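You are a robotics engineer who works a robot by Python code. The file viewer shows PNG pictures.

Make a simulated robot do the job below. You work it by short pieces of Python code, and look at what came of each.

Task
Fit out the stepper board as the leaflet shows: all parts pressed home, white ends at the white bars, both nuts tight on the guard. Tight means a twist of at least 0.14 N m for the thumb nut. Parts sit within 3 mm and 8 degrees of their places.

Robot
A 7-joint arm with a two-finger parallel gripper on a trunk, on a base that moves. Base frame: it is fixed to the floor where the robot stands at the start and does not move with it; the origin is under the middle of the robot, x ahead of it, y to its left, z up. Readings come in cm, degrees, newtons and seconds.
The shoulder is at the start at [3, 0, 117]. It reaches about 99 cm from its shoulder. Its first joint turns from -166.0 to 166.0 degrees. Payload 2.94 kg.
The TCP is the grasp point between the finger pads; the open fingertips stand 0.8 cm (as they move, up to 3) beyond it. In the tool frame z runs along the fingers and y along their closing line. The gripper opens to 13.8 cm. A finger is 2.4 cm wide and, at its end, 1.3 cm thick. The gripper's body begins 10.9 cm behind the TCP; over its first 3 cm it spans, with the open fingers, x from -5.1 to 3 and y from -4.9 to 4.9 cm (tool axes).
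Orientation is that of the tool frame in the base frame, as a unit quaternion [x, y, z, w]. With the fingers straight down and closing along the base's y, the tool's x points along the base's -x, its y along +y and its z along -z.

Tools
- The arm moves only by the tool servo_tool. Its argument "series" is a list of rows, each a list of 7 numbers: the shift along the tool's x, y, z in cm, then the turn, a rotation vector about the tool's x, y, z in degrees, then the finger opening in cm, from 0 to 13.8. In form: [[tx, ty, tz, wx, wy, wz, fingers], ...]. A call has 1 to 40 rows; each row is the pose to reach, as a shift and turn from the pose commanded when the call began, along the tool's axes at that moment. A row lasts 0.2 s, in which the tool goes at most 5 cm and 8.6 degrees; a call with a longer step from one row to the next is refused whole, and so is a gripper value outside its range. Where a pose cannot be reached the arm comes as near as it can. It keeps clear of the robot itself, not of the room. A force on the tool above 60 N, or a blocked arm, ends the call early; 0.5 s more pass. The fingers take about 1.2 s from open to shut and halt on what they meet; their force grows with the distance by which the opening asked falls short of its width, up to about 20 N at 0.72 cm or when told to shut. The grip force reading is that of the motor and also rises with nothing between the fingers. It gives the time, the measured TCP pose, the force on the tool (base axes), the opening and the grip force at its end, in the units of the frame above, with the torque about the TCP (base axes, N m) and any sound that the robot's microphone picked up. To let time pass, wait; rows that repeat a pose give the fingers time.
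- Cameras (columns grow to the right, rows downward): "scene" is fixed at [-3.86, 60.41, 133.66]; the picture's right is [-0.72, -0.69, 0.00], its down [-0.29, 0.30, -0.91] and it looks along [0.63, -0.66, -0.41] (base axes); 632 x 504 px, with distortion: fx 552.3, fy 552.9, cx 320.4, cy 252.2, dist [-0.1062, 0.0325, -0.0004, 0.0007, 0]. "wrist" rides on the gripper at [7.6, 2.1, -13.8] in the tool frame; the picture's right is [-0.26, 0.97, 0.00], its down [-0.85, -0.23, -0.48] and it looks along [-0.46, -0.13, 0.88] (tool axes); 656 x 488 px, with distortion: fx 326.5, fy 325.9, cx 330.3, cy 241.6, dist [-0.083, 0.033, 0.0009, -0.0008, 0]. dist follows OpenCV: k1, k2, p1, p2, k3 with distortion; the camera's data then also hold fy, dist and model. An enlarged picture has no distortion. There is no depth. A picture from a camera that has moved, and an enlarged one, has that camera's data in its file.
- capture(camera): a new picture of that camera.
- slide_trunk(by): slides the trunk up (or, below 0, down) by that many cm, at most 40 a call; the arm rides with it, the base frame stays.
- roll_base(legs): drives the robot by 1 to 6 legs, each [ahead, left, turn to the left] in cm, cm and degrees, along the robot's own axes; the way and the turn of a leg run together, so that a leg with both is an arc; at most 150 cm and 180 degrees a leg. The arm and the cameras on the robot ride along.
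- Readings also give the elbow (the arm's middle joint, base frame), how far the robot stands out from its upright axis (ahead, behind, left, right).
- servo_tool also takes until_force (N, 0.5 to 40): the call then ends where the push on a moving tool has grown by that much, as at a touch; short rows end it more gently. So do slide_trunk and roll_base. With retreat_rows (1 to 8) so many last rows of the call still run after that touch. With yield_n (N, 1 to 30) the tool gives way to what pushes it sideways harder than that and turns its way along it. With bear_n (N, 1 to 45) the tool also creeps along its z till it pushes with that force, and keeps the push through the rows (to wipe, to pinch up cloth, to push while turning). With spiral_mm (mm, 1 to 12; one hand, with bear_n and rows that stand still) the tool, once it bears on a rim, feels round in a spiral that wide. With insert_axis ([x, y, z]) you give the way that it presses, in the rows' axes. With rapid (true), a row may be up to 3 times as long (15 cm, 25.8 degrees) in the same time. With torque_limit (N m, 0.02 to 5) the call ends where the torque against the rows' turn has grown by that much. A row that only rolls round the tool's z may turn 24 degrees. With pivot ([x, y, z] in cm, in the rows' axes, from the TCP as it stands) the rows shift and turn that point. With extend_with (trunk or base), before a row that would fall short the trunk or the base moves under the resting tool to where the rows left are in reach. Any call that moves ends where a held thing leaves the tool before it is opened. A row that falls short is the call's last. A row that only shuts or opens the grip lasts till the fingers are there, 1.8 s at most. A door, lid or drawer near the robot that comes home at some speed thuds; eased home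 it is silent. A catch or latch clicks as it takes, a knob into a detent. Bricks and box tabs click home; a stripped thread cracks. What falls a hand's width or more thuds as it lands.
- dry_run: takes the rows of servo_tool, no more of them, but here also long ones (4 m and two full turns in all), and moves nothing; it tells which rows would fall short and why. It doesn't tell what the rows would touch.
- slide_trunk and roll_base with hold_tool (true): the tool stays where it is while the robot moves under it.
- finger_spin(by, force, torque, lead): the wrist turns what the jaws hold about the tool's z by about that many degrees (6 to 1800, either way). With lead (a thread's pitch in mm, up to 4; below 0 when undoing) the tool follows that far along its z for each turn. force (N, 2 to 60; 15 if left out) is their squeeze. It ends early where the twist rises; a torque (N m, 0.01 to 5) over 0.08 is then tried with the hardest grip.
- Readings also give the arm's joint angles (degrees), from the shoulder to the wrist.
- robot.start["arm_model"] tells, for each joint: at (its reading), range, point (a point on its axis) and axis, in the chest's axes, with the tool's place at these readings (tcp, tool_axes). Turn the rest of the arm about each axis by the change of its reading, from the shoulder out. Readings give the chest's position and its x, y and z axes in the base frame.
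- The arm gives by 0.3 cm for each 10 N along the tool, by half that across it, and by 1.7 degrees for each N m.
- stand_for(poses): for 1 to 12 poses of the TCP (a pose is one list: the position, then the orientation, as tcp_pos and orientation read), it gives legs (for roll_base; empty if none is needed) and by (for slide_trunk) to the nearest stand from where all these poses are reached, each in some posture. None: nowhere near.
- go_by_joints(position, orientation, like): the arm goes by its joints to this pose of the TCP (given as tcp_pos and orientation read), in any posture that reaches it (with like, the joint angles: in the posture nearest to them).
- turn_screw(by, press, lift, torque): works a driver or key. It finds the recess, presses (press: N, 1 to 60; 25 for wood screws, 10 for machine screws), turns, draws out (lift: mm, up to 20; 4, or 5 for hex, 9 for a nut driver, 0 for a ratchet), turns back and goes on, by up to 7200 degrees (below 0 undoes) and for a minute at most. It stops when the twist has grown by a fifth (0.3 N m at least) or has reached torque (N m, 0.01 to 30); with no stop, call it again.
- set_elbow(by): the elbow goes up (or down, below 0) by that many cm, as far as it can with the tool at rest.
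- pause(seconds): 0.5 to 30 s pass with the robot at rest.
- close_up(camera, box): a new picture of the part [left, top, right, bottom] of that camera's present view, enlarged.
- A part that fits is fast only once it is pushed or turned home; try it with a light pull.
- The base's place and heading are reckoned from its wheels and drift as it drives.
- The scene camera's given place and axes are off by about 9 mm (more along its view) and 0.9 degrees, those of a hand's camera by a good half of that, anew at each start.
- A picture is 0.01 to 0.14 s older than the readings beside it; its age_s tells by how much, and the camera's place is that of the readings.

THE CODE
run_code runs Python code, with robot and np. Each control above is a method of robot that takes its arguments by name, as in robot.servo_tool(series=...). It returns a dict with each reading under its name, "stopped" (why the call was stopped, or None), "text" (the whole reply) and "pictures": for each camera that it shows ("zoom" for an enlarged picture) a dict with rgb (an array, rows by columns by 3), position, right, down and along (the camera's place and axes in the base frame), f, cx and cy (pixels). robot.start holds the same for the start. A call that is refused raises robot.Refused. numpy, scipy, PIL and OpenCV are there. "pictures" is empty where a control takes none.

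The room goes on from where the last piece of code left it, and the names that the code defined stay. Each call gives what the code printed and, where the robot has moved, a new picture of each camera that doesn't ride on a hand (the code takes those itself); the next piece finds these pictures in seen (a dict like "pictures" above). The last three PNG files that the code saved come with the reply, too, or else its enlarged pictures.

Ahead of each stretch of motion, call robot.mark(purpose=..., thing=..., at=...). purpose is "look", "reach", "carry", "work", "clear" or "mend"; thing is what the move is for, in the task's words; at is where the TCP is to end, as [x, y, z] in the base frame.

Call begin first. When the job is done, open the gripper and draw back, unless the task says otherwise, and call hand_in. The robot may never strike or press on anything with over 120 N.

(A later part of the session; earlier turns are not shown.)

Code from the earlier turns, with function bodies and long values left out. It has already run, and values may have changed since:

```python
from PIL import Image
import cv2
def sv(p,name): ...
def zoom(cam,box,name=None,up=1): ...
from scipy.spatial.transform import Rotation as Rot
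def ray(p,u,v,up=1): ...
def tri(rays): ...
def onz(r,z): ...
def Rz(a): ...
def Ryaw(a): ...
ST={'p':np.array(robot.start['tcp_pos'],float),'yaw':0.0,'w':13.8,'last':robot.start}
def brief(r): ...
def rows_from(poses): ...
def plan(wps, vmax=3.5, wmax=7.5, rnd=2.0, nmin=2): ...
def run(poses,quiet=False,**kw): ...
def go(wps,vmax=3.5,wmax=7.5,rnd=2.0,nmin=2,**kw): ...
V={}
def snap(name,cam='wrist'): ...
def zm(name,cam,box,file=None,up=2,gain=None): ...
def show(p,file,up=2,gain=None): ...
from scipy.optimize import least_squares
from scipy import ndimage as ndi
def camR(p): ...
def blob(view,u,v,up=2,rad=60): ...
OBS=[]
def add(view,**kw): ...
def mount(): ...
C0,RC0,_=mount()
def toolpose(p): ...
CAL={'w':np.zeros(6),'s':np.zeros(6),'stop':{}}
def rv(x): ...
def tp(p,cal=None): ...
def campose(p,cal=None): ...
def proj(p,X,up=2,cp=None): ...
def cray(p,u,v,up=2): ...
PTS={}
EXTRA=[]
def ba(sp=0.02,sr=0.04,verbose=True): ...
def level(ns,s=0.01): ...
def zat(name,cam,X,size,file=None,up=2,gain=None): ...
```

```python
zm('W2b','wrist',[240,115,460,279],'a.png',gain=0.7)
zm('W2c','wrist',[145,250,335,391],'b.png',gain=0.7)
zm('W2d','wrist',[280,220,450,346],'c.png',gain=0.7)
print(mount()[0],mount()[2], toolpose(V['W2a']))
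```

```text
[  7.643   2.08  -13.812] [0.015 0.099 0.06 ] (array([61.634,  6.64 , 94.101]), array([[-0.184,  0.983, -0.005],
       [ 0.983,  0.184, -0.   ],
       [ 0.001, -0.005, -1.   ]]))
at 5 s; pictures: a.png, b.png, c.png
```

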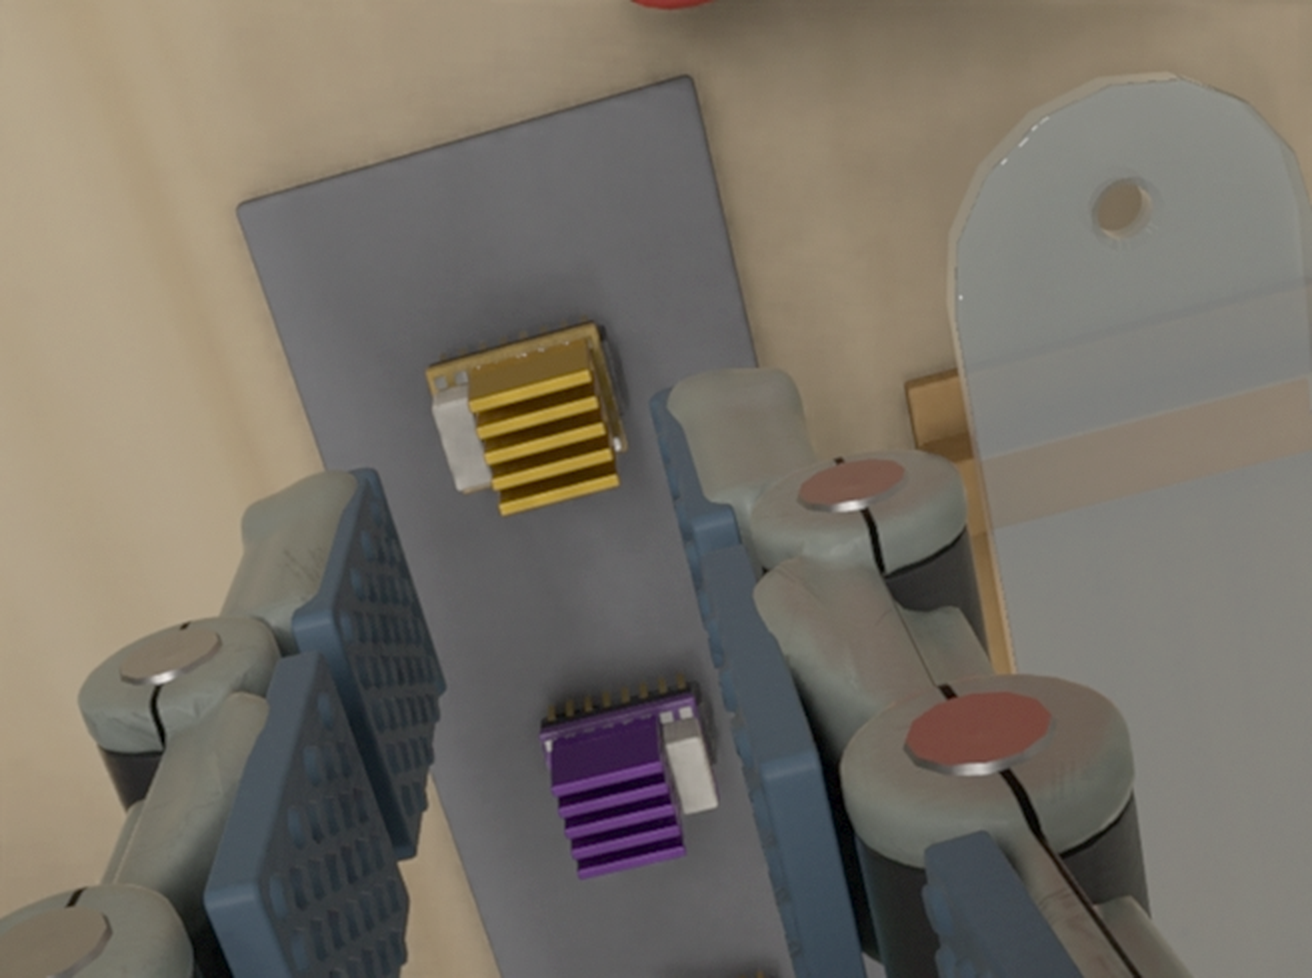

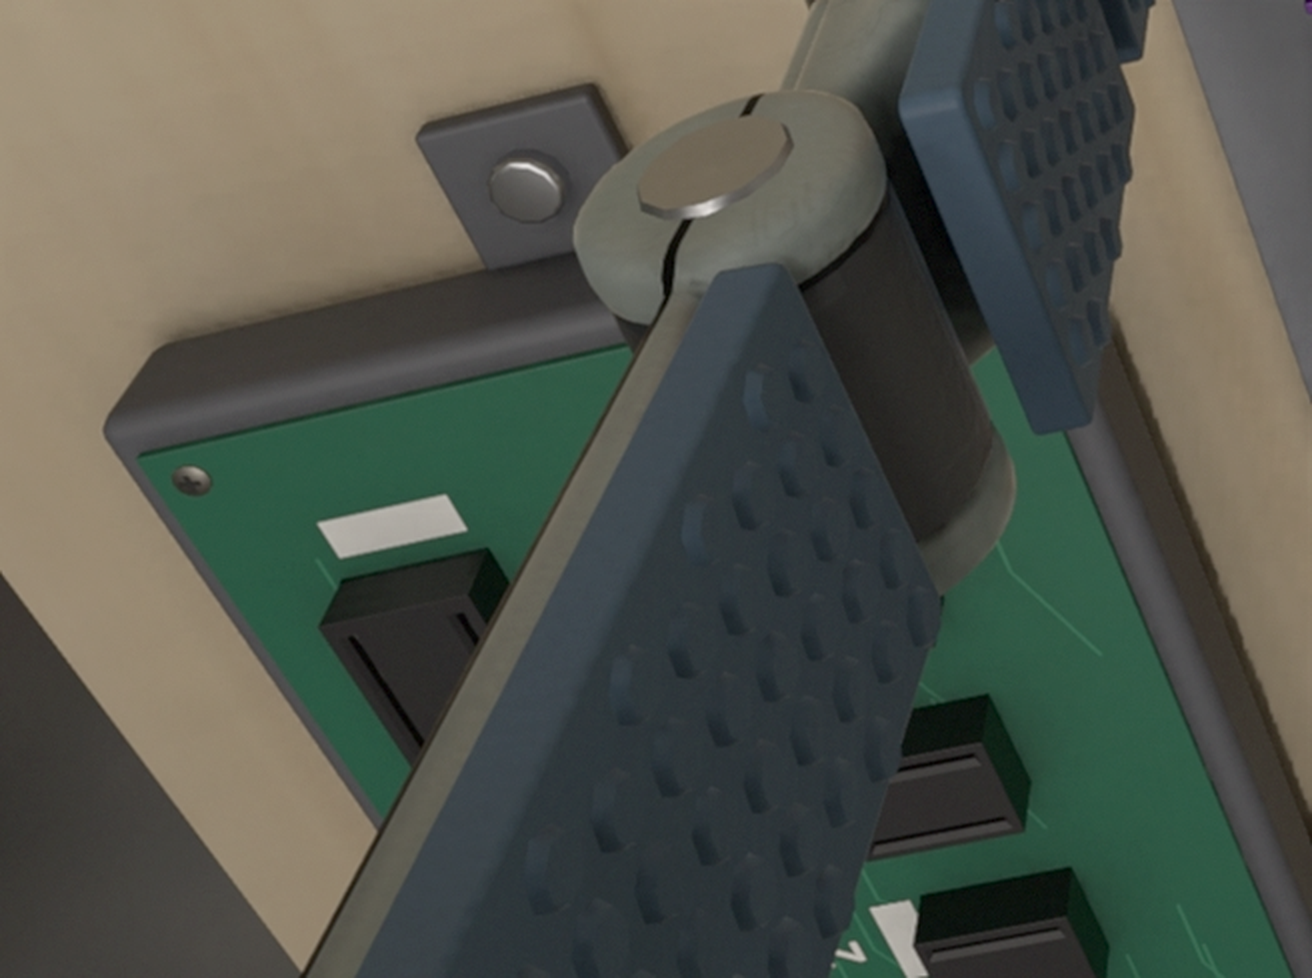

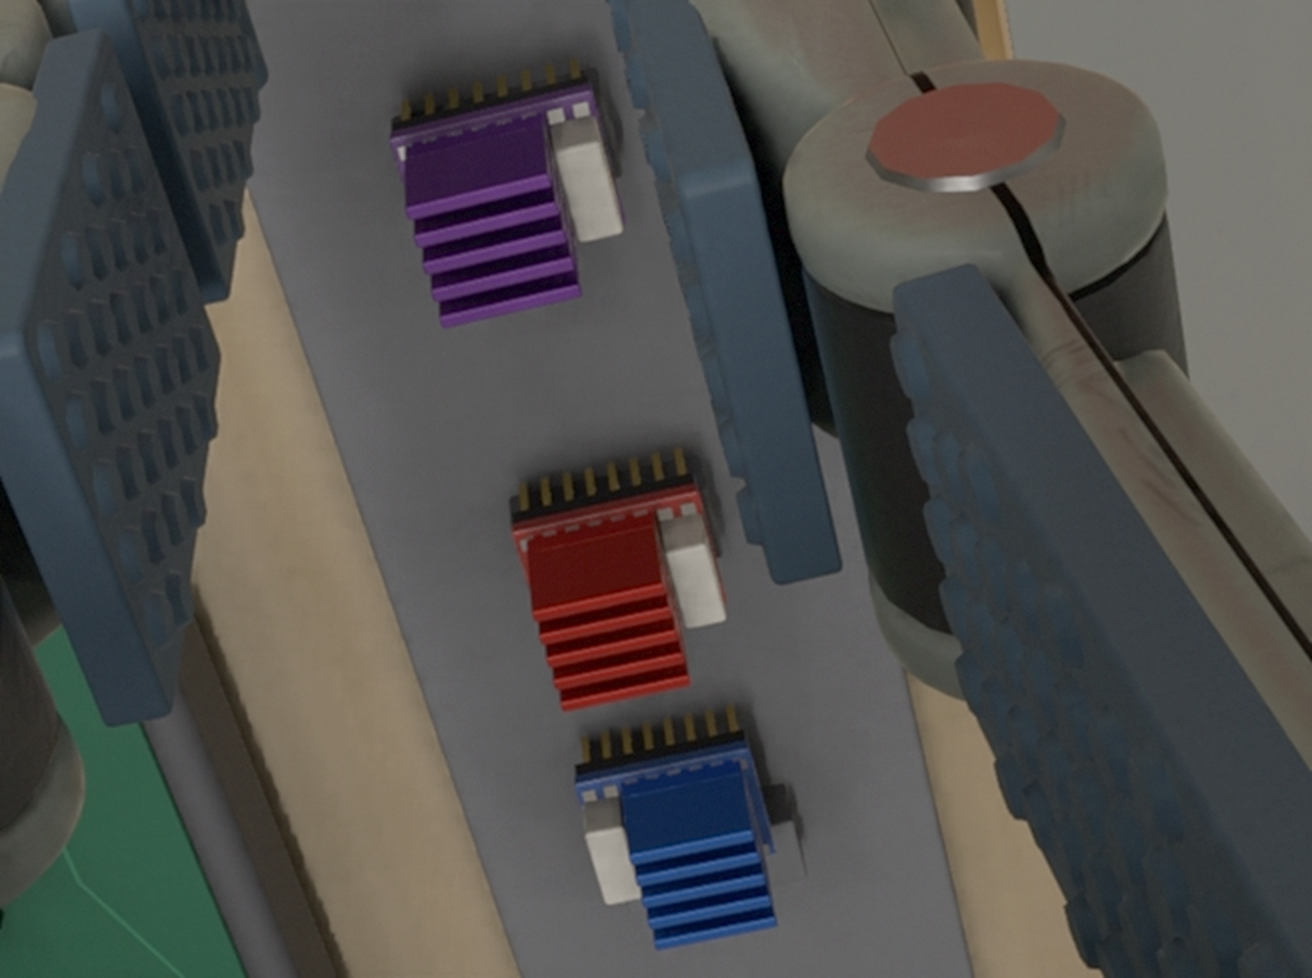

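```python
r=robot.capture(camera='wrist'); print(r['text']); print(r.keys()); print(r['pictures']['wrist']['position'],V['WF2']['position'],V['W2a']['position'],V['W2b']['position'])
add('W2a',yel_bl=(730,225),yel_fl=(524,280),yel_br=(780,421),yel_fr=(580,474))
add('W2b',mat2=(692,76),mat1=(237,208),T_k2p=(852,481),T_k2m=(171,653),T_k1p=(979,728))
add('W2c',Xfront=(191,482),barC=(392,526),boltX=(525,193),T_k1m=(714,162))
add('W2d',T_k1p=(966,131),pur_fl=(408,208),pur_bl=(549,175),pur_br=(581,295),pur_fr=(443,327),red_fl=(535,613),red_bl=(665,584),red_br=(690,684),red_fr=(563,711),blu_fl=(632,858),blu_bl=(753,832),blu_br=(776,924),blu_fr=(657,949))
add('G2',T_k2p=(402,354),T_k1p=(379,87),T_k2m=(703,446),T_k1m=(697,177))
add('S3',pur_bl=(609,469),pur_fl=(696,499),pur_br=(673,429),pur_fr=(760,454),red_bl=(837,324),red_fl=(921,351),red_br=(898,287),red_fr=(981,310),blu_bl=(982,226),blu_fl=(1066,253),blu_br=(1040,186),blu_fr=(1123,208))
add('W1c',pur_bl=(494,549),pur_fl=(414,510),red_bl=(289,865),red_br=(236,946))
ba(sp=0.05,sr=0.06)
```

```text
taken
dict_keys(['stopped', 'text', 'taken', 'pictures'])
[ 62.41  14.56 107.87] [ 62.41  14.56 107.87] [ 62.41  14.56 107.87] [ 62.41  14.56 107.87]
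W2c barC 0.1 -0.0 1325
w [-0.932 -0.362 -0.093  0.016  0.348  0.272] sd [0.193 0.18  0.334 0.084 0.134 0.207]
s [ 0.481 -0.448 -0.652  0.045  0.36   0.097] sd [0.518 0.483 0.357 0.073 0.212 0.127]
  resid W0 postA [0.5 3.5]
rms px 0.6252338690241406
(np.float64(34.43), np.float64(-31.03), np.float64(116.27)) [0.025 0.007 0.01  0.009 0.002 0.005]
(np.float64(49.09), np.float64(-10.59), np.float64(106.06)) [-0.029  0.006  0.079  0.021 -0.027  0.059]
(np.float64(61.82), np.float64(6.7), np.float64(93.99)) [ 0.002 -0.012 -0.098 -0.     0.029 -0.068]
Aback [ 60.42  -20.076  86.825] [0.106 0.094 0.368]
Afront [ 50.236 -21.991  86.825] [0.134 0.119 0.368]
T_k1m [ 1.401 -2.605 -4.568] [0.172 0.164 0.339]
T_k1p [ 1.415  2.924 -4.658] [0.171 0.157 0.34 ]
T_k2m [ 1.401 -2.492 -0.59 ] [0.171 0.162 0.343]
T_k2p [ 1.405  2.834 -0.659] [0.169 0.156 0.343]
Xback [57.108 -2.456 86.826] [0.145 0.143 0.368]
Xfront [46.921 -4.371 86.824] [0.169 0.159 0.368]
barA [ 55.195 -17.404  86.792] [0.122 0.11  0.368]
barC [49.232 -5.353 86.79 ] [0.16  0.151 0.368]
barX [53.205 -6.832 86.793] [0.145 0.138 0.368]
barY [ 53.87  -10.367  86.793] [0.136 0.127 0.368]
barZ [ 54.535 -13.884  86.792] [0.128 0.118 0.368]
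blu_bl [64.676 -6.087 87.415] [0.118 0.122 0.367]
blu_br [64.907 -7.43  87.477] [0.114 0.118 0.367]
blu_fl [63.344 -6.391 87.362] [0.119 0.123 0.367]
blu_fr [63.564 -7.692 87.49 ] [0.116 0.118 0.367]
boltA [ 55.762 -23.229  85.439] [0.119 0.104 0.375]
boltX [51.603 -1.248 85.468] [0.162 0.157 0.37 ]
mat1 [58.326  8.887 85.034] [0.176 0.182 0.369]
mat2 [63.765  9.914 85.047] [0.17  0.18  0.369]
mat3 [ 65.703 -30.171  85.039] [0.102 0.083 0.369]
mat4 [ 71.07  -29.172  85.041] [0.1   0.077 0.369]
postA [ 57.422 -20.282  92.255] [0.115 0.1   0.36 ]
postX [54.257 -3.406 92.363] [0.15  0.144 0.359]
pur_bl [62.866  2.369 87.52 ] [0.146 0.151 0.366]
pur_br [63.107  1.033 87.515] [0.142 0.147 0.366]
pur_fl [61.518  2.104 87.473] [0.148 0.152 0.366]
pur_fr [61.757  0.781 87.529] [0.143 0.147 0.366]
red_bl [63.801 -2.522 87.505] [0.13  0.133 0.366]
red_br [64.035 -3.88  87.491] [0.125 0.128 0.366]
red_fl [62.458 -2.795 87.482] [0.131 0.135 0.367]
red_fr [62.679 -4.102 87.527] [0.127 0.13  0.367]
yel_bl [62.337  7.333 87.542] [0.163 0.171 0.365]
yel_br [62.579  5.984 87.503] [0.159 0.165 0.365]
yel_fl [60.986  7.076 87.52 ] [0.165 0.171 0.365]
yel_fr [61.227  5.727 87.516] [0.16  0.166 0.365]
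at 5 s; pictures: none, as the robot has not moved
```

```python
def sym(a,b):
    def e(P):
        if a not in P or b not in P: return np.zeros(3)
        return np.array([P[a][0]-P[b][0],P[a][1]+P[b][1],P[a][2]-P[b][2]])/0.02
    return e
EXTRA[:]=[level(['Afront','Xfront','Aback','Xback']),level(['barA','barZ','barY','barX','barC']),level(['mat1','mat2','mat3','mat4']),sym('T_k1p','T_k1m'),sym('T_k2p','T_k2m'),lambda P:((P['T_k2p'][2]+P['T_k2m'][2])/2+0.63)/0.05]
add('G0',T_s1=(487,135),T_s2=(672,137),T_s3=(459,336),T_s4=(639,343))
add('G1',T_s1=(399,128),T_s2=(426,153),T_s3=(394,322),T_s4=(419,356))
add('S3',yp_bl=(330,707),yp_fl=(459,753),yp_fr=(536,702),yw_fl=(463,706),yw_fr=(520,668),ypin_b=(346,780),ypin_f=(460,821))
add('W2a',yp_fl=(451,229),yp_bl=(741,150),yp_fr=(514,436),yw_fl=(461,290),yw_fr=(502,433),ypin_f=(477,198),ypin_b=(722,133))
add('G2',T_tp=(497,607),T_tm=(652,660)); add('W2a',T_tp=(838,268),T_tm=(358,396))
OBS[:]=[o for o in OBS if not(o[0]=='W0' and o[1]=='postA')]
ba(sp=0.06,sr=0.08)
show(V['W1a'],'a.png',gain=0.5);show(V['W1b'],'b.png',gain=0.5);show(V['S4'],'c.png',gain=0.5)
```

```text
w [-0.947 -0.529 -0.143  0.06   0.357  0.048] sd [0.195 0.022 0.081 0.09  0.092 0.103]
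s [ 0.118 -0.706 -0.537 -0.006  0.188 -0.053] sd [0.341 0.42  0.172 0.071 0.108 0.092]
  resid S3 yw_fl [ 4.4 -1. ]
rms px 0.670738640555668
(np.float64(34.43), np.float64(-31.03), np.float64(116.27)) [0.01  0.019 0.022 0.03  0.029 0.011]
(np.float64(49.09), np.float64(-10.59), np.float64(106.06)) [-0.018  0.008  0.074  0.046 -0.051  0.069]
(np.float64(61.82), np.float64(6.7), np.float64(93.99)) [ 0.007 -0.025 -0.113 -0.018  0.007 -0.067]
Aback [ 60.34  -20.16   86.831] [0.087 0.087 0.114]
Afront [ 50.161 -22.12   86.832] [0.115 0.086 0.114]
T_k1m [ 1.374 -2.774 -4.604] [0.174 0.017 0.056]
T_k1p [ 1.375  2.772 -4.631] [0.172 0.015 0.058]
T_k2m [ 1.379 -2.669 -0.62 ] [0.173 0.016 0.05 ]
T_k2p [ 1.382  2.673 -0.638] [0.171 0.016 0.05 ]
T_s1 [ -2.05    4.713 -16.194] [0.197 0.061 0.103]
T_s2 [  2.146   4.708 -16.191] [0.21  0.06  0.103]
T_s3 [ -2.043   4.711 -11.996] [0.193 0.057 0.092]
T_s4 [  2.163   4.735 -12.004] [0.207 0.056 0.092]
T_tm [ 1.171 -1.374  3.115] [0.171 0.014 0.058]
T_tp [1.226 1.339 2.996] [0.17  0.015 0.059]
Xback [56.963 -2.543 86.832] [0.08  0.138 0.114]
Xfront [46.774 -4.499 86.831] [0.113 0.136 0.114]
barA [ 55.104 -17.51   86.796] [0.095 0.094 0.114]
barC [49.092 -5.472 86.796] [0.105 0.132 0.114]
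barX [53.075 -6.937 86.798] [0.093 0.125 0.114]
barY [ 53.754 -10.473  86.797] [0.093 0.113 0.114]
barZ [ 54.431 -13.991  86.796] [0.094 0.103 0.114]
blu_bl [64.562 -6.155 87.398] [0.065 0.126 0.112]
blu_br [64.798 -7.499 87.459] [0.066 0.122 0.113]
blu_fl [63.228 -6.464 87.347] [0.067 0.126 0.113]
blu_fr [63.454 -7.764 87.476] [0.067 0.121 0.112]
boltA [ 55.691 -23.338  85.439] [0.103 0.085 0.134]
boltX [51.449 -1.353 85.471] [0.096 0.145 0.118]
mat1 [58.141  8.818 85.021] [0.077 0.181 0.117]
mat2 [63.585  9.866 85.032] [0.068 0.184 0.117]
mat3 [ 65.668 -30.248  85.026] [0.099 0.083 0.117]
mat4 [ 71.026 -29.224  85.027] [0.1   0.084 0.117]
postA [ 57.355 -20.376  92.274] [0.096 0.092 0.105]
postX [54.125 -3.505 92.368] [0.09  0.135 0.099]
pur_bl [62.718  2.307 87.505] [0.066 0.154 0.11 ]
pur_br [62.965  0.967 87.498] [0.066 0.15  0.111]
pur_fl [61.368  2.037 87.462] [0.069 0.154 0.11 ]
pur_fr [61.613  0.711 87.515] [0.068 0.149 0.111]
red_bl [63.671 -2.587 87.49 ] [0.065 0.137 0.111]
red_br [63.911 -3.945 87.476] [0.065 0.132 0.111]
red_fl [62.329 -2.867 87.467] [0.067 0.137 0.112]
red_fr [62.554 -4.175 87.513] [0.067 0.132 0.111]
yel_bl [62.17   7.276 87.527] [0.068 0.173 0.11 ]
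yel_br [62.417  5.926 87.487] [0.067 0.168 0.11 ]
yel_fl [60.818  7.015 87.508] [0.07  0.172 0.109]
yel_fr [61.064  5.664 87.503] [0.07  0.167 0.109]
yp_bl [62.282  7.399 86.25 ] [0.068 0.174 0.114]
yp_fl [60.28   7.009 86.231] [0.072 0.173 0.114]
yp_fr [60.564  5.494 86.228] [0.071 0.167 0.114]
ypin_b [62.171  7.245 85.206] [0.068 0.174 0.117]
ypin_f [60.405  6.914 85.192] [0.071 0.173 0.117]
yw_fl [60.354  6.764 86.78 ] [0.071 0.172 0.113]
yw_fr [60.527  5.747 86.828] [0.071 0.168 0.112]
at 5 s; pictures: a.png, b.png, c.png
```

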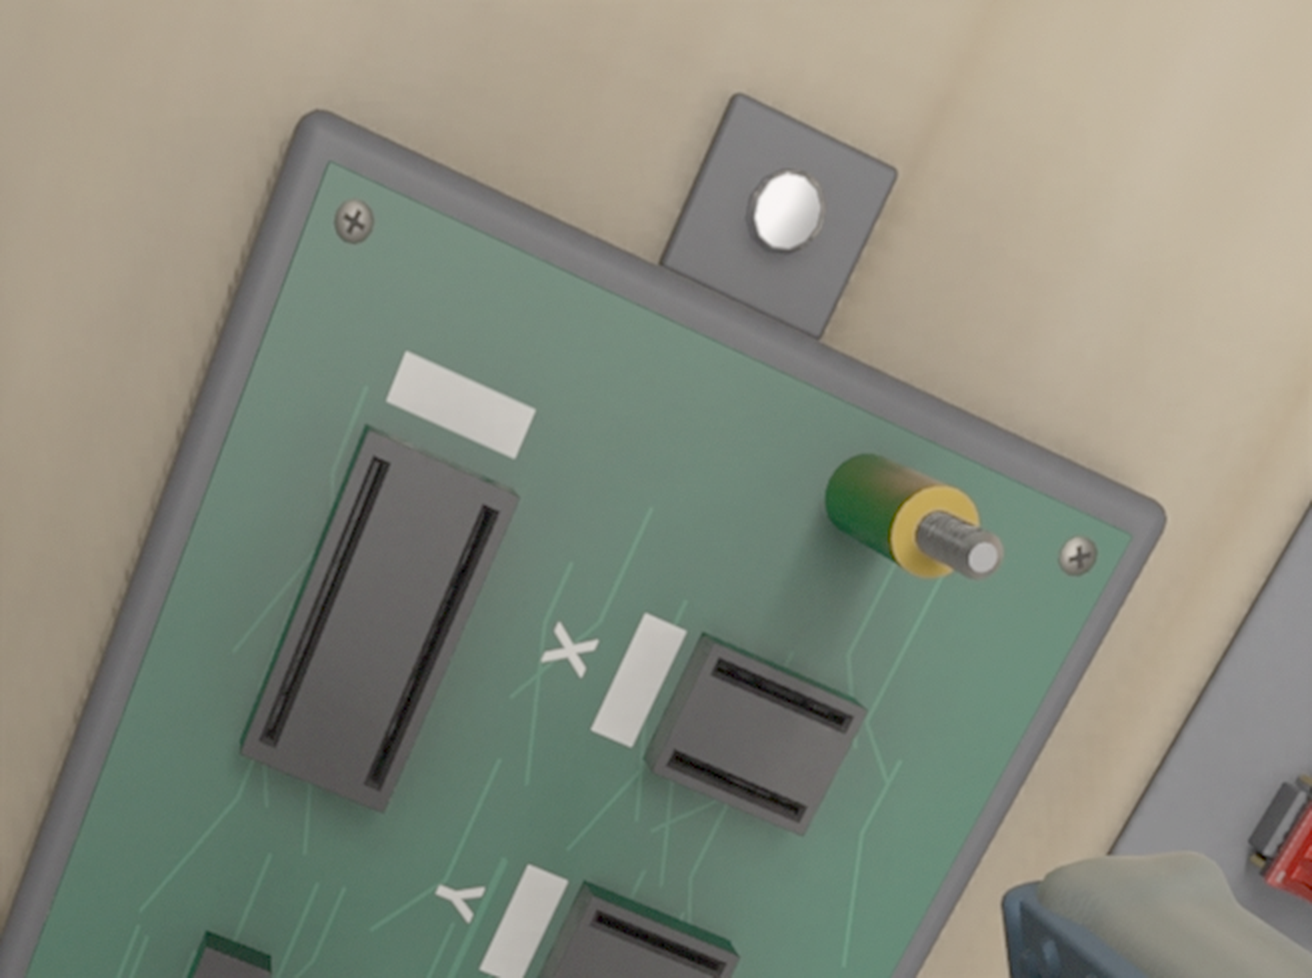

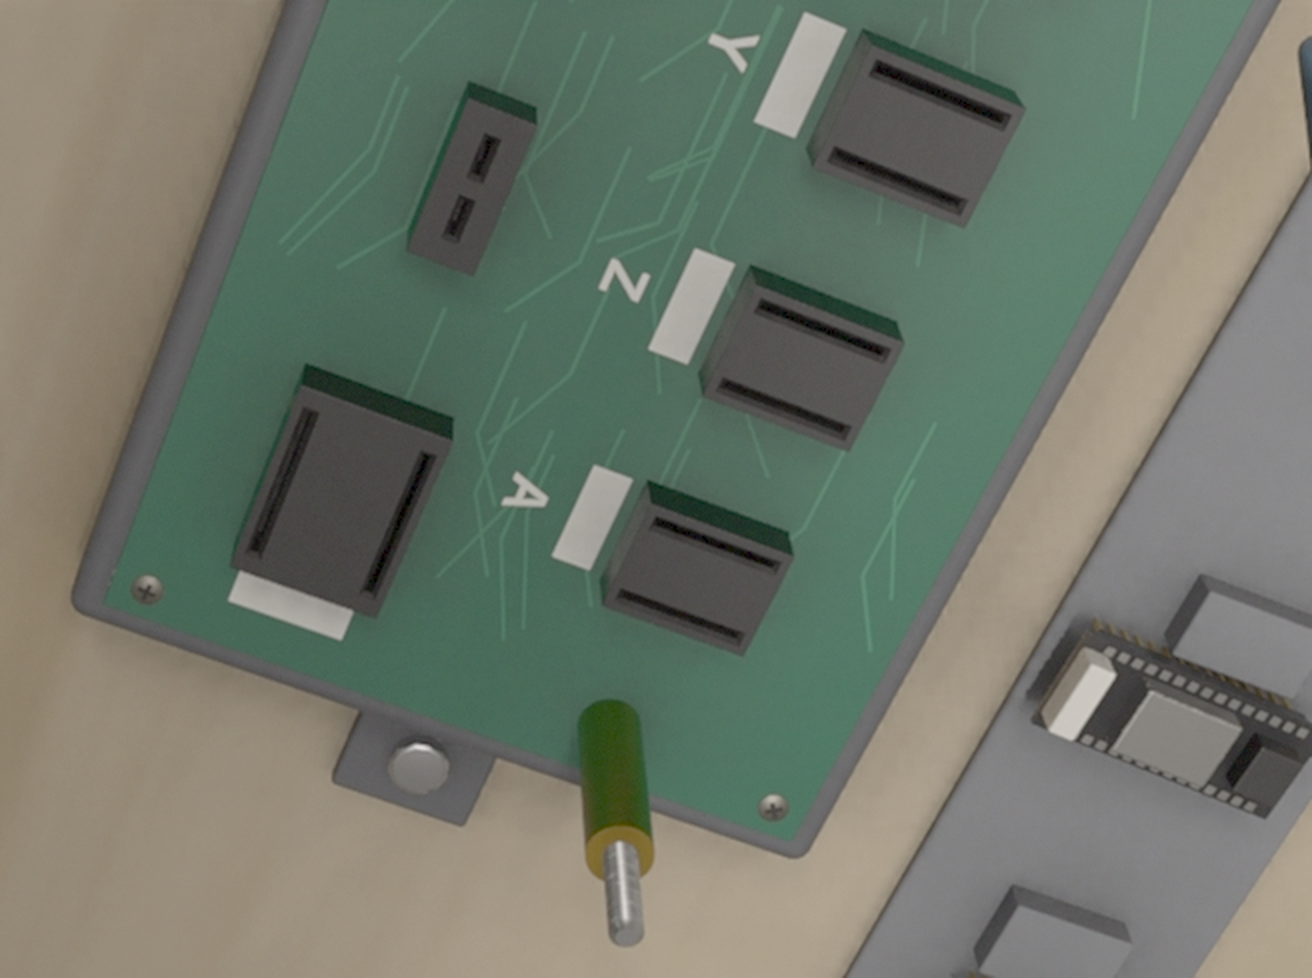

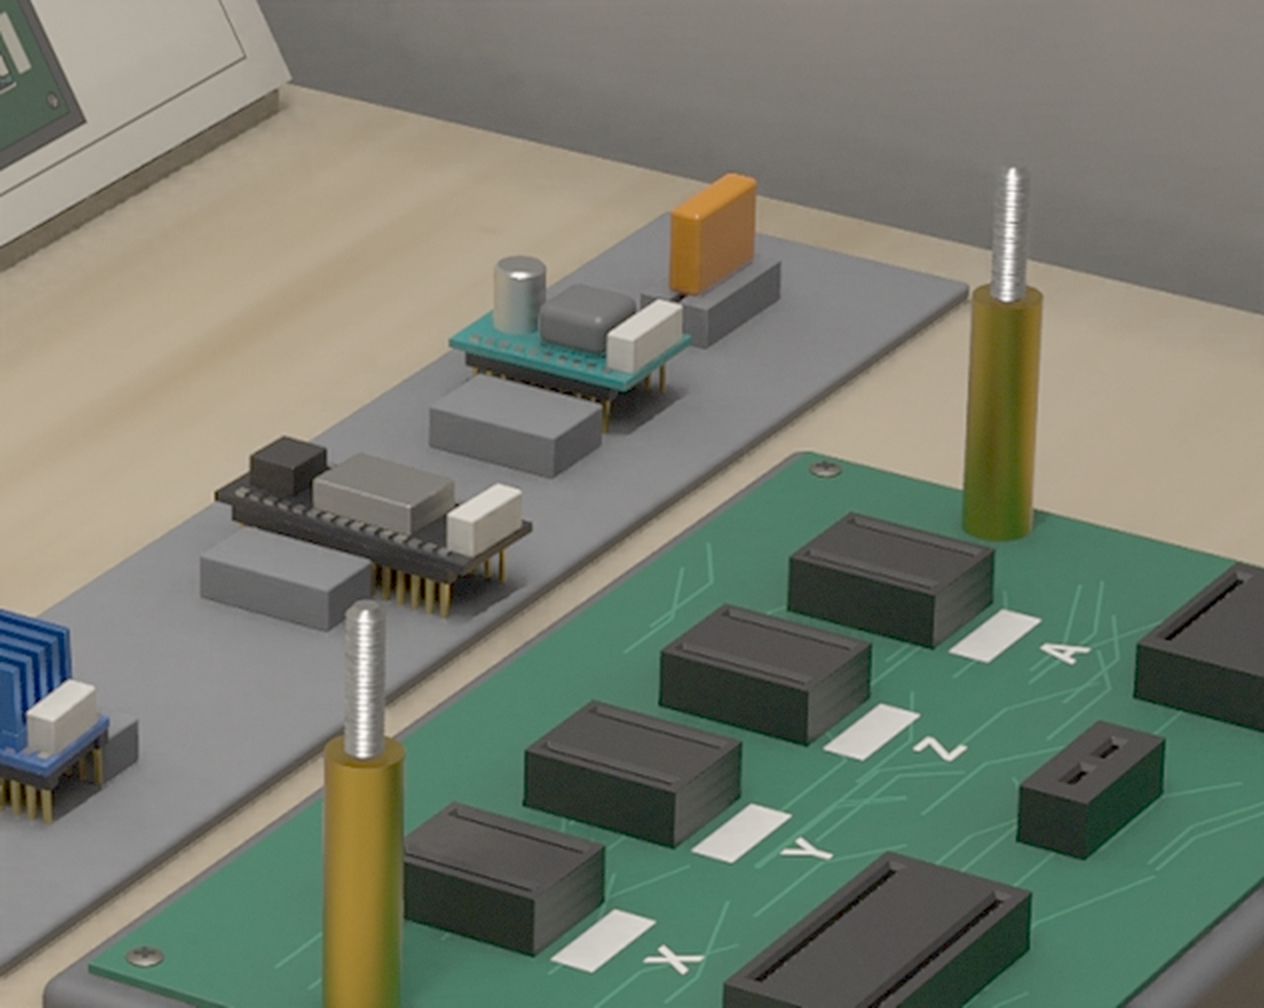

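```python
def addq(view,pre,**kw): add(view,**{pre+'_'+k:v for k,v in kw.items()})
addq('W1a','sX',fl=(709,640),bl=(866,709),br=(805,836),fr=(650,768)); addq('W1a','sC',fl=(367,432),bl=(519,495),br=(386,812),fr=(240,751))
addq('W1b','sY',fl=(866,43),bl=(1025,109),br=(966,228),fr=(812,165)); addq('W1b','sZ',fl=(752,284),bl=(903,344),br=(850,452),fr=(703,394)); addq('W1b','sA',fl=(648,501),bl=(793,555),br=(744,656),fr=(603,603))
addq('W1b','sF',fl=(468,96),bl=(537,123),br=(474,276),fr=(407,251)); addq('W1b','sR',fl=(301,385),bl=(453,441),br=(378,617),fr=(231,567))
addq('S4','sX',fl=(534,897),fr=(605,846),br=(455,803)); addq('S4','sY',bl=(525,749),fl=(674,791),fr=(742,742),br=(594,701)); addq('S4','sZ',bl=(660,651),fl=(808,690),fr=(871,643),br=(725,605)); addq('S4','sA',bl=(789,557),fl=(934,594),fr=(995,549),br=(850,513))
addq('S4','sF',bl=(1019,786),fl=(1085,805),fr=(1165,737),br=(1099,720)); addq('S4','sC',br=(892,852),fr=(1032,891)); addq('S4','sR',bl=(1137,644),br=(1236,562))
addq('S1','sC',bl=(570,652),fl=(679,682)); addq('S1','sR',fl=(974,434),fr=(1046,378))
add('S4',barA=(995,635),barZ=(872,731),barY=(742,833),barX=(603,941),Aback=(825,467),Xback=(144,955),postA=(1013,170),postX=(365,606))
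EXTRA.append(lambda P:(P['T_s1'][0]+P['T_s2'][0]+P['T_s3'][0]+P['T_s4'][0])/4/0.05)
EXTRA.append(lambda P:((P['T_tp'][0]+P['T_tm'][0])/2-1.18)/0.04)
EXTRA.append(level([s+'_'+c for s in ['sX','sY','sZ','sA','sC','sR'] for c in ['fl','fr','bl','br']],0.02))
ba(sp=0.06,sr=0.08,verbose=False)
def quad(pre):
    q={c:PTS.get(pre+'_'+c) for c in ['fl','fr','bl','br']}
    if q['bl'] is None: q['bl']=q['fl']+q['br']-q['fr']
    c=sum(q.values())/4; u=(q['bl']+q['br']-q['fl']-q['fr'])/2; v=(q['bl']+q['fl']-q['br']-q['fr'])/2
    lu,lv=np.linalg.norm(u[:2]),np.linalg.norm(v[:2])
    a=(np.degrees(np.arctan2(u[1],u[0]))*lu**2+(np.degrees(np.arctan2(v[1],v[0]))-90)*lv**2)/(lu**2+lv**2)
    return c,round(a,2),round(lu,3),round(lv,3)
for n in ['sX','sY','sZ','sA','sC','sF','sR','yel','pur','red','blu']: print(n,*quad(n))
d=PTS['Xfront']+PTS['Xback']-PTS['Afront']-PTS['Aback']; BY=np.degrees(np.arctan2(d[1],d[0]))-90; print(BY,np.linalg.norm(d)/2)
for n in ['WF0','WF1','WF2']: print(V[n]['cmd'],V[n]['tcp'],toolpose(V[n])[0],tp(V[n])[0],tp(V[n])[1][:,2])
t,Rt=tp(V['WF2']); print(Rt.T@(quad('yel')[0]-t), t+Rt@[0,0,3])
```

```text
S4 barA -0.2 0.5 568
S4 barZ -0.6 0.5 622
S4 barY -0.9 -0.2 664
S4 barX 0.0 -0.7 730
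w [-0.957 -0.539 -0.125  0.013  0.411  0.059] sd [0.051 0.02  0.062 0.079 0.084 0.096]
s [ 0.158 -0.789 -0.727  0.095  0.165 -0.   ] sd [0.182 0.174 0.129 0.058 0.105 0.069]
  resid S1 sR_fl [1.8 4. ]
  resid S3 yw_fl [ 4.5 -1. ]
  resid S4 sY_fl [2.8 0.8]
  resid S4 sC_br [-3.4 -1.1]
  resid W1a sC_br [-4.7 -0.3]
  resid W1b sY_fl [3.1 0.2]
rms px 0.8602044262021237
sX [54.714 -6.64  87.685] 10.45 2.312 1.759
sY [ 55.394 -10.157  87.682] 10.77 2.303 1.772
sZ [ 56.081 -13.68   87.676] 10.7 2.3 1.759
sA [ 56.748 -17.183  87.683] 10.88 2.294 1.787
sC [49.645 -8.23  87.693] 10.88 2.075 4.25
sF [ 50.772 -13.992  87.659] 11.21 0.975 2.312
sR [ 51.739 -18.974  87.689] 11.06 2.262 3.065
yel [61.634  6.452 87.552] 10.67 1.376 1.371
pur [62.183  1.494 87.543] 10.77 1.374 1.353
red [63.134 -3.398 87.538] 10.31 1.372 1.352
blu [64.028 -6.97  87.475] 11.04 1.367 1.341
10.895465536185696 17.927968124361
(array([ 34.43, -31.03, 116.27]), 0.0) [ 34.43 -31.03 116.27] [ 34.447 -31.031 116.305] [ 34.448 -31.023 116.308] [ 0.     0.001 -1.   ]
(array([ 49. , -10.5, 106. ]), -42.0) [ 49.09 -10.59 106.06] [ 49.078 -10.578 106.025] [ 49.066 -10.558 106.111] [-0.001 -0.002 -1.   ]
(array([61.69,  6.94, 94.  ]), -79.4) [61.82  6.7  93.99] [61.634  6.64  94.101] [61.644  6.615 94.016] [-0.005 -0.    -1.   ]
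[-0.162 -0.007  6.464] [61.629  6.614 91.016]
at 5 s; pictures: none, as the robot has not moved
```

```python
r=go([((61.68,6.66,90.9),-79.2,2.2)],vmax=1.5)
snap('WF3'); print(toolpose(V['WF3']))
zat('G3','scene',[61.63,6.45,88.5],70,'a.png',gain=0.7)
zat('W3a','wrist',[61.63,6.45,88],150,'b.png',gain=0.7)
def overlay(view,pts,file,gain=0.7,lines=None,col=(0,255,0),up=2,crop=None):
    p=V[view]; a=(255*(p['rgb']/255.)**gain).astype(np.uint8)
    a=cv2.resize(a,None,fx=up,fy=up,interpolation=cv2.INTER_CUBIC)
    for X in pts:
        u,v=proj(p,np.array(X,float),up); cv2.drawMarker(a,(int(round(u)),int(round(v))),col,cv2.MARKER_CROSS,9,1)
    for L in lines or []:
        c=(0,255,255)
        if isinstance(L,tuple): L,c=L
        uv=proj(p,np.array(L,float),up); cv2.polylines(a,[np.round(uv*16).astype(np.int32)],False,c,1,cv2.LINE_AA,4)
    if crop: a=a[crop[1]:crop[3],crop[0]:crop[2]]
    Image.fromarray(a).save(file)
ns=['yel_bl','yel_br','yel_fl','yel_fr','yp_fl','yp_bl']
overlay('W3a',[PTS[n] for n in ns],'b.png'); print({n:proj('W3a',PTS[n]).round(0) for n in ns})
```

```text
t 6.1 tcp [61.94, 6.78, 90.86] yaw -79.38 zax [-0.004  0.001 -1.   ] F [0.5, 0.4, 0.0] T [0.01, -0.01, 0.01] w 2.3 ff 0.0 stop None
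   cmd [61.68  6.66 90.9 ] -79.2 j [3.1, 51.3, 15.3, 78.4, -15.0, 52.5, 95.3] chest [-0.08, -0.03, 116.93] {"joints allow a turn about the tool's z of": [120.0, -290.0]}
(array([61.748,  6.431, 91.038]), array([[-0.184,  0.983, -0.002],
       [ 0.983,  0.184, -0.   ],
       [ 0.   , -0.002, -1.   ]]))
{'yel_bl': array([730., 344.]), 'yel_br': array([780., 532.]), 'yel_fl': array([525., 397.]), 'yel_fr': array([582., 584.]), 'yp_fl': array([455., 339.]), 'yp_bl': array([740., 263.])}
at 6 s; pictures: scene, a.png, b.png
```

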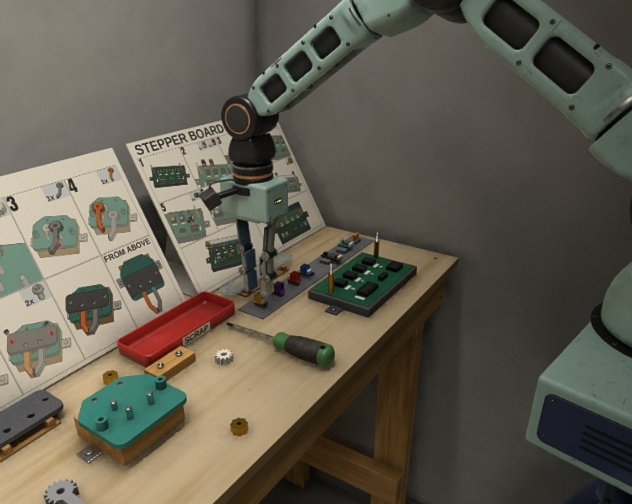

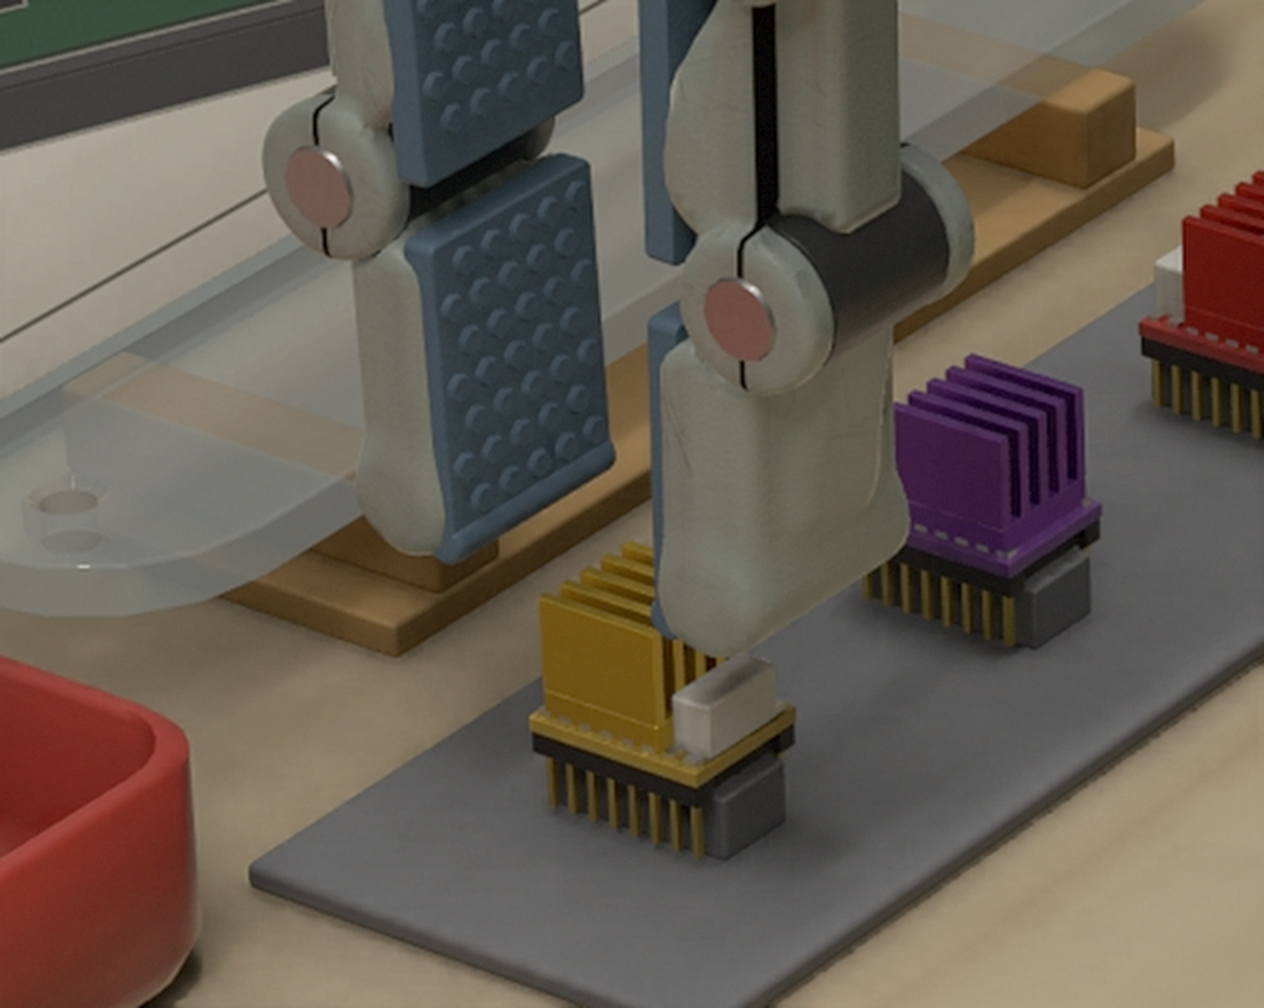

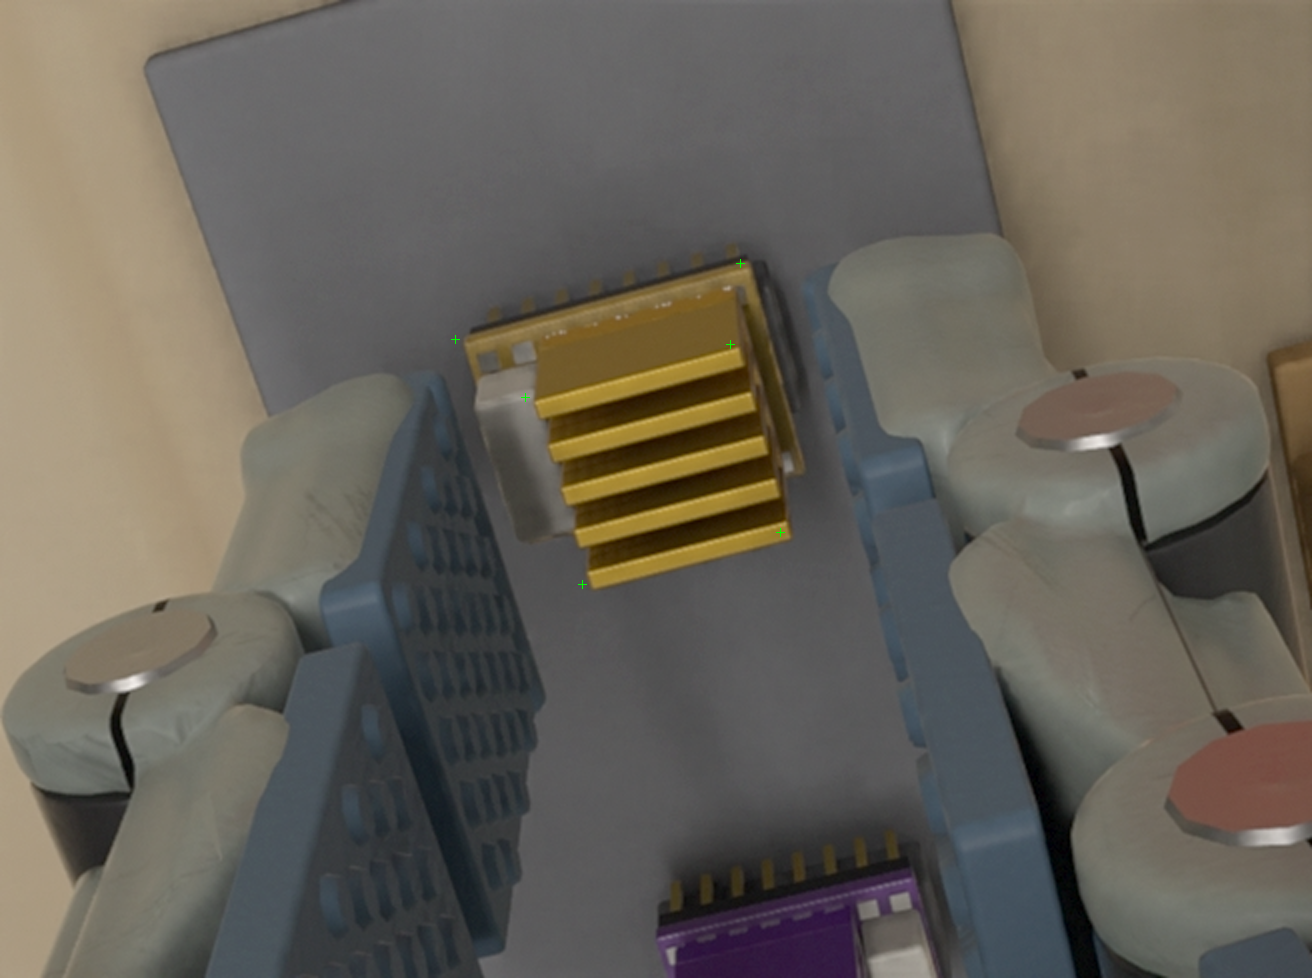

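```python
def loc(wobs,caps=None,sp=0.15,sr=0.1,tobs=None):
    # wobs: list of (view,name or X,u,v) wrist views of known world points; caps: dict side-> list of (view,u,v)
    key=tuple(V[wobs[0][0]]['tcp'])
    def f(x):
        cal=dict(CAL); cal['stop']=dict(CAL['stop']); cal['stop'][key]=x[:6]; res=[]
        for v,n,a,b in wobs:
            X=PTS[n] if isinstance(n,str) else np.array(n)
            res+=list((proj(V[v],X,2,campose(V[v],cal))-[a,b])/1.5)
        for v,s,a,b in caps or []:
            t,Rt=tp(V[v],cal); X=t+Rt@[KX,s*x[6],x[7]]
            res+=list((proj(V[v],X,2,campose(V[v],cal))-[a,b])/1.5)
        n=len(res)
        res+=list(x[:6]/np.array([sp]*3+[sr]*3))+[(x[6]-2.3)/3,(x[7]+0.7)/3]
        return np.array(res)
    s=least_squares(f,np.r_[np.zeros(6),2.3,-0.7]); CAL['stop'][key]=s.x[:6]
    t,Rt=tp(V[wobs[0][0]])
    print('corr',s.x[:6],'cap y,z',s.x[6:],'res',(s.fun[:-8]*1.5).round(0))
    print('true tcp',t,'tip',t+Rt@[0,0,s.x[7]+3.63],'yaw %.2f'%np.degrees(np.arctan2(-Rt[1,0],-Rt[0,0])),'zax',Rt[:,2],'cmd-true',V[wobs[0][0]]['cmd'][0]-t)
    return t,Rt
KX=(PTS['T_k2p'][0]+PTS['T_k2m'][0])/2; print(KX)
t,Rt=loc([('W3a','yel_bl',739,345),('W3a','yel_br',790,537),('W3a','yel_fl',535,401),('W3a','yel_fr',593,590),('W3a','yp_fl',465,342),('W3a','mat1',146,63)],[('W3a',1,1098,407),('W3a',-1,140,649),('G3',1,318,188),('G3',-1,738,320)])
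print(Rt.T@(quad('yel')[0]-t))
```

```text
1.3617997705717106
corr [-0.065  0.022 -0.033  0.004  0.084 -0.017] cap y,z [ 2.514 -0.671] res [ 2.  3.  1. -0.  1.  0. -1. -2.  0.  1. -4. -1.  0. -1.  0. -1.  1. -0.
  0. -1.]
true tcp [61.683  6.453 91.005] tip [61.672  6.452 88.046] yaw -79.39 zax [-0.004 -0.    -1.   ] cmd-true [-0.003  0.207 -0.105]
[ 0.006 -0.036  3.454]
at 6 s; pictures: none, as the robot has not moved
```

```python
p=ST['p']+[-0.03,0,-1.08]
poses=plan([(p,-79.15,2.2)],vmax=0.6)+[(p+[0,0,-0.05],-79.15,0.0)]*3
r=run(poses)
snap('WF4'); print(toolpose(V['WF4'])[0])
zat('G4','scene',[61.63,6.45,88.3],70,'a.png',gain=0.7)
zat('W4a','wrist',[61.63,6.45,87.5],150,'b.png',gain=0.7)
```

```text
t 8.0 tcp [61.78, 6.61, 89.87] yaw -78.88 zax [-0.004  0.001 -1.   ] F [-0.1, 0.2, 0.6] T [-0.03, 0.01, -0.01] w 1.4 ff 20.2 stop None
   cmd [61.65  6.66 89.77] -79.15 j [2.9, 52.2, 15.1, 78.6, -15.2, 51.4, 95.1] chest [-0.07, -0.03, 116.93] {'mean force': [-0.03, -0.22, -0.31], "joints allow a turn about the tool's z of": [120.0, -290.0]}
[61.588  6.583 89.841]
at 8 s; pictures: scene, a.png, b.png
```

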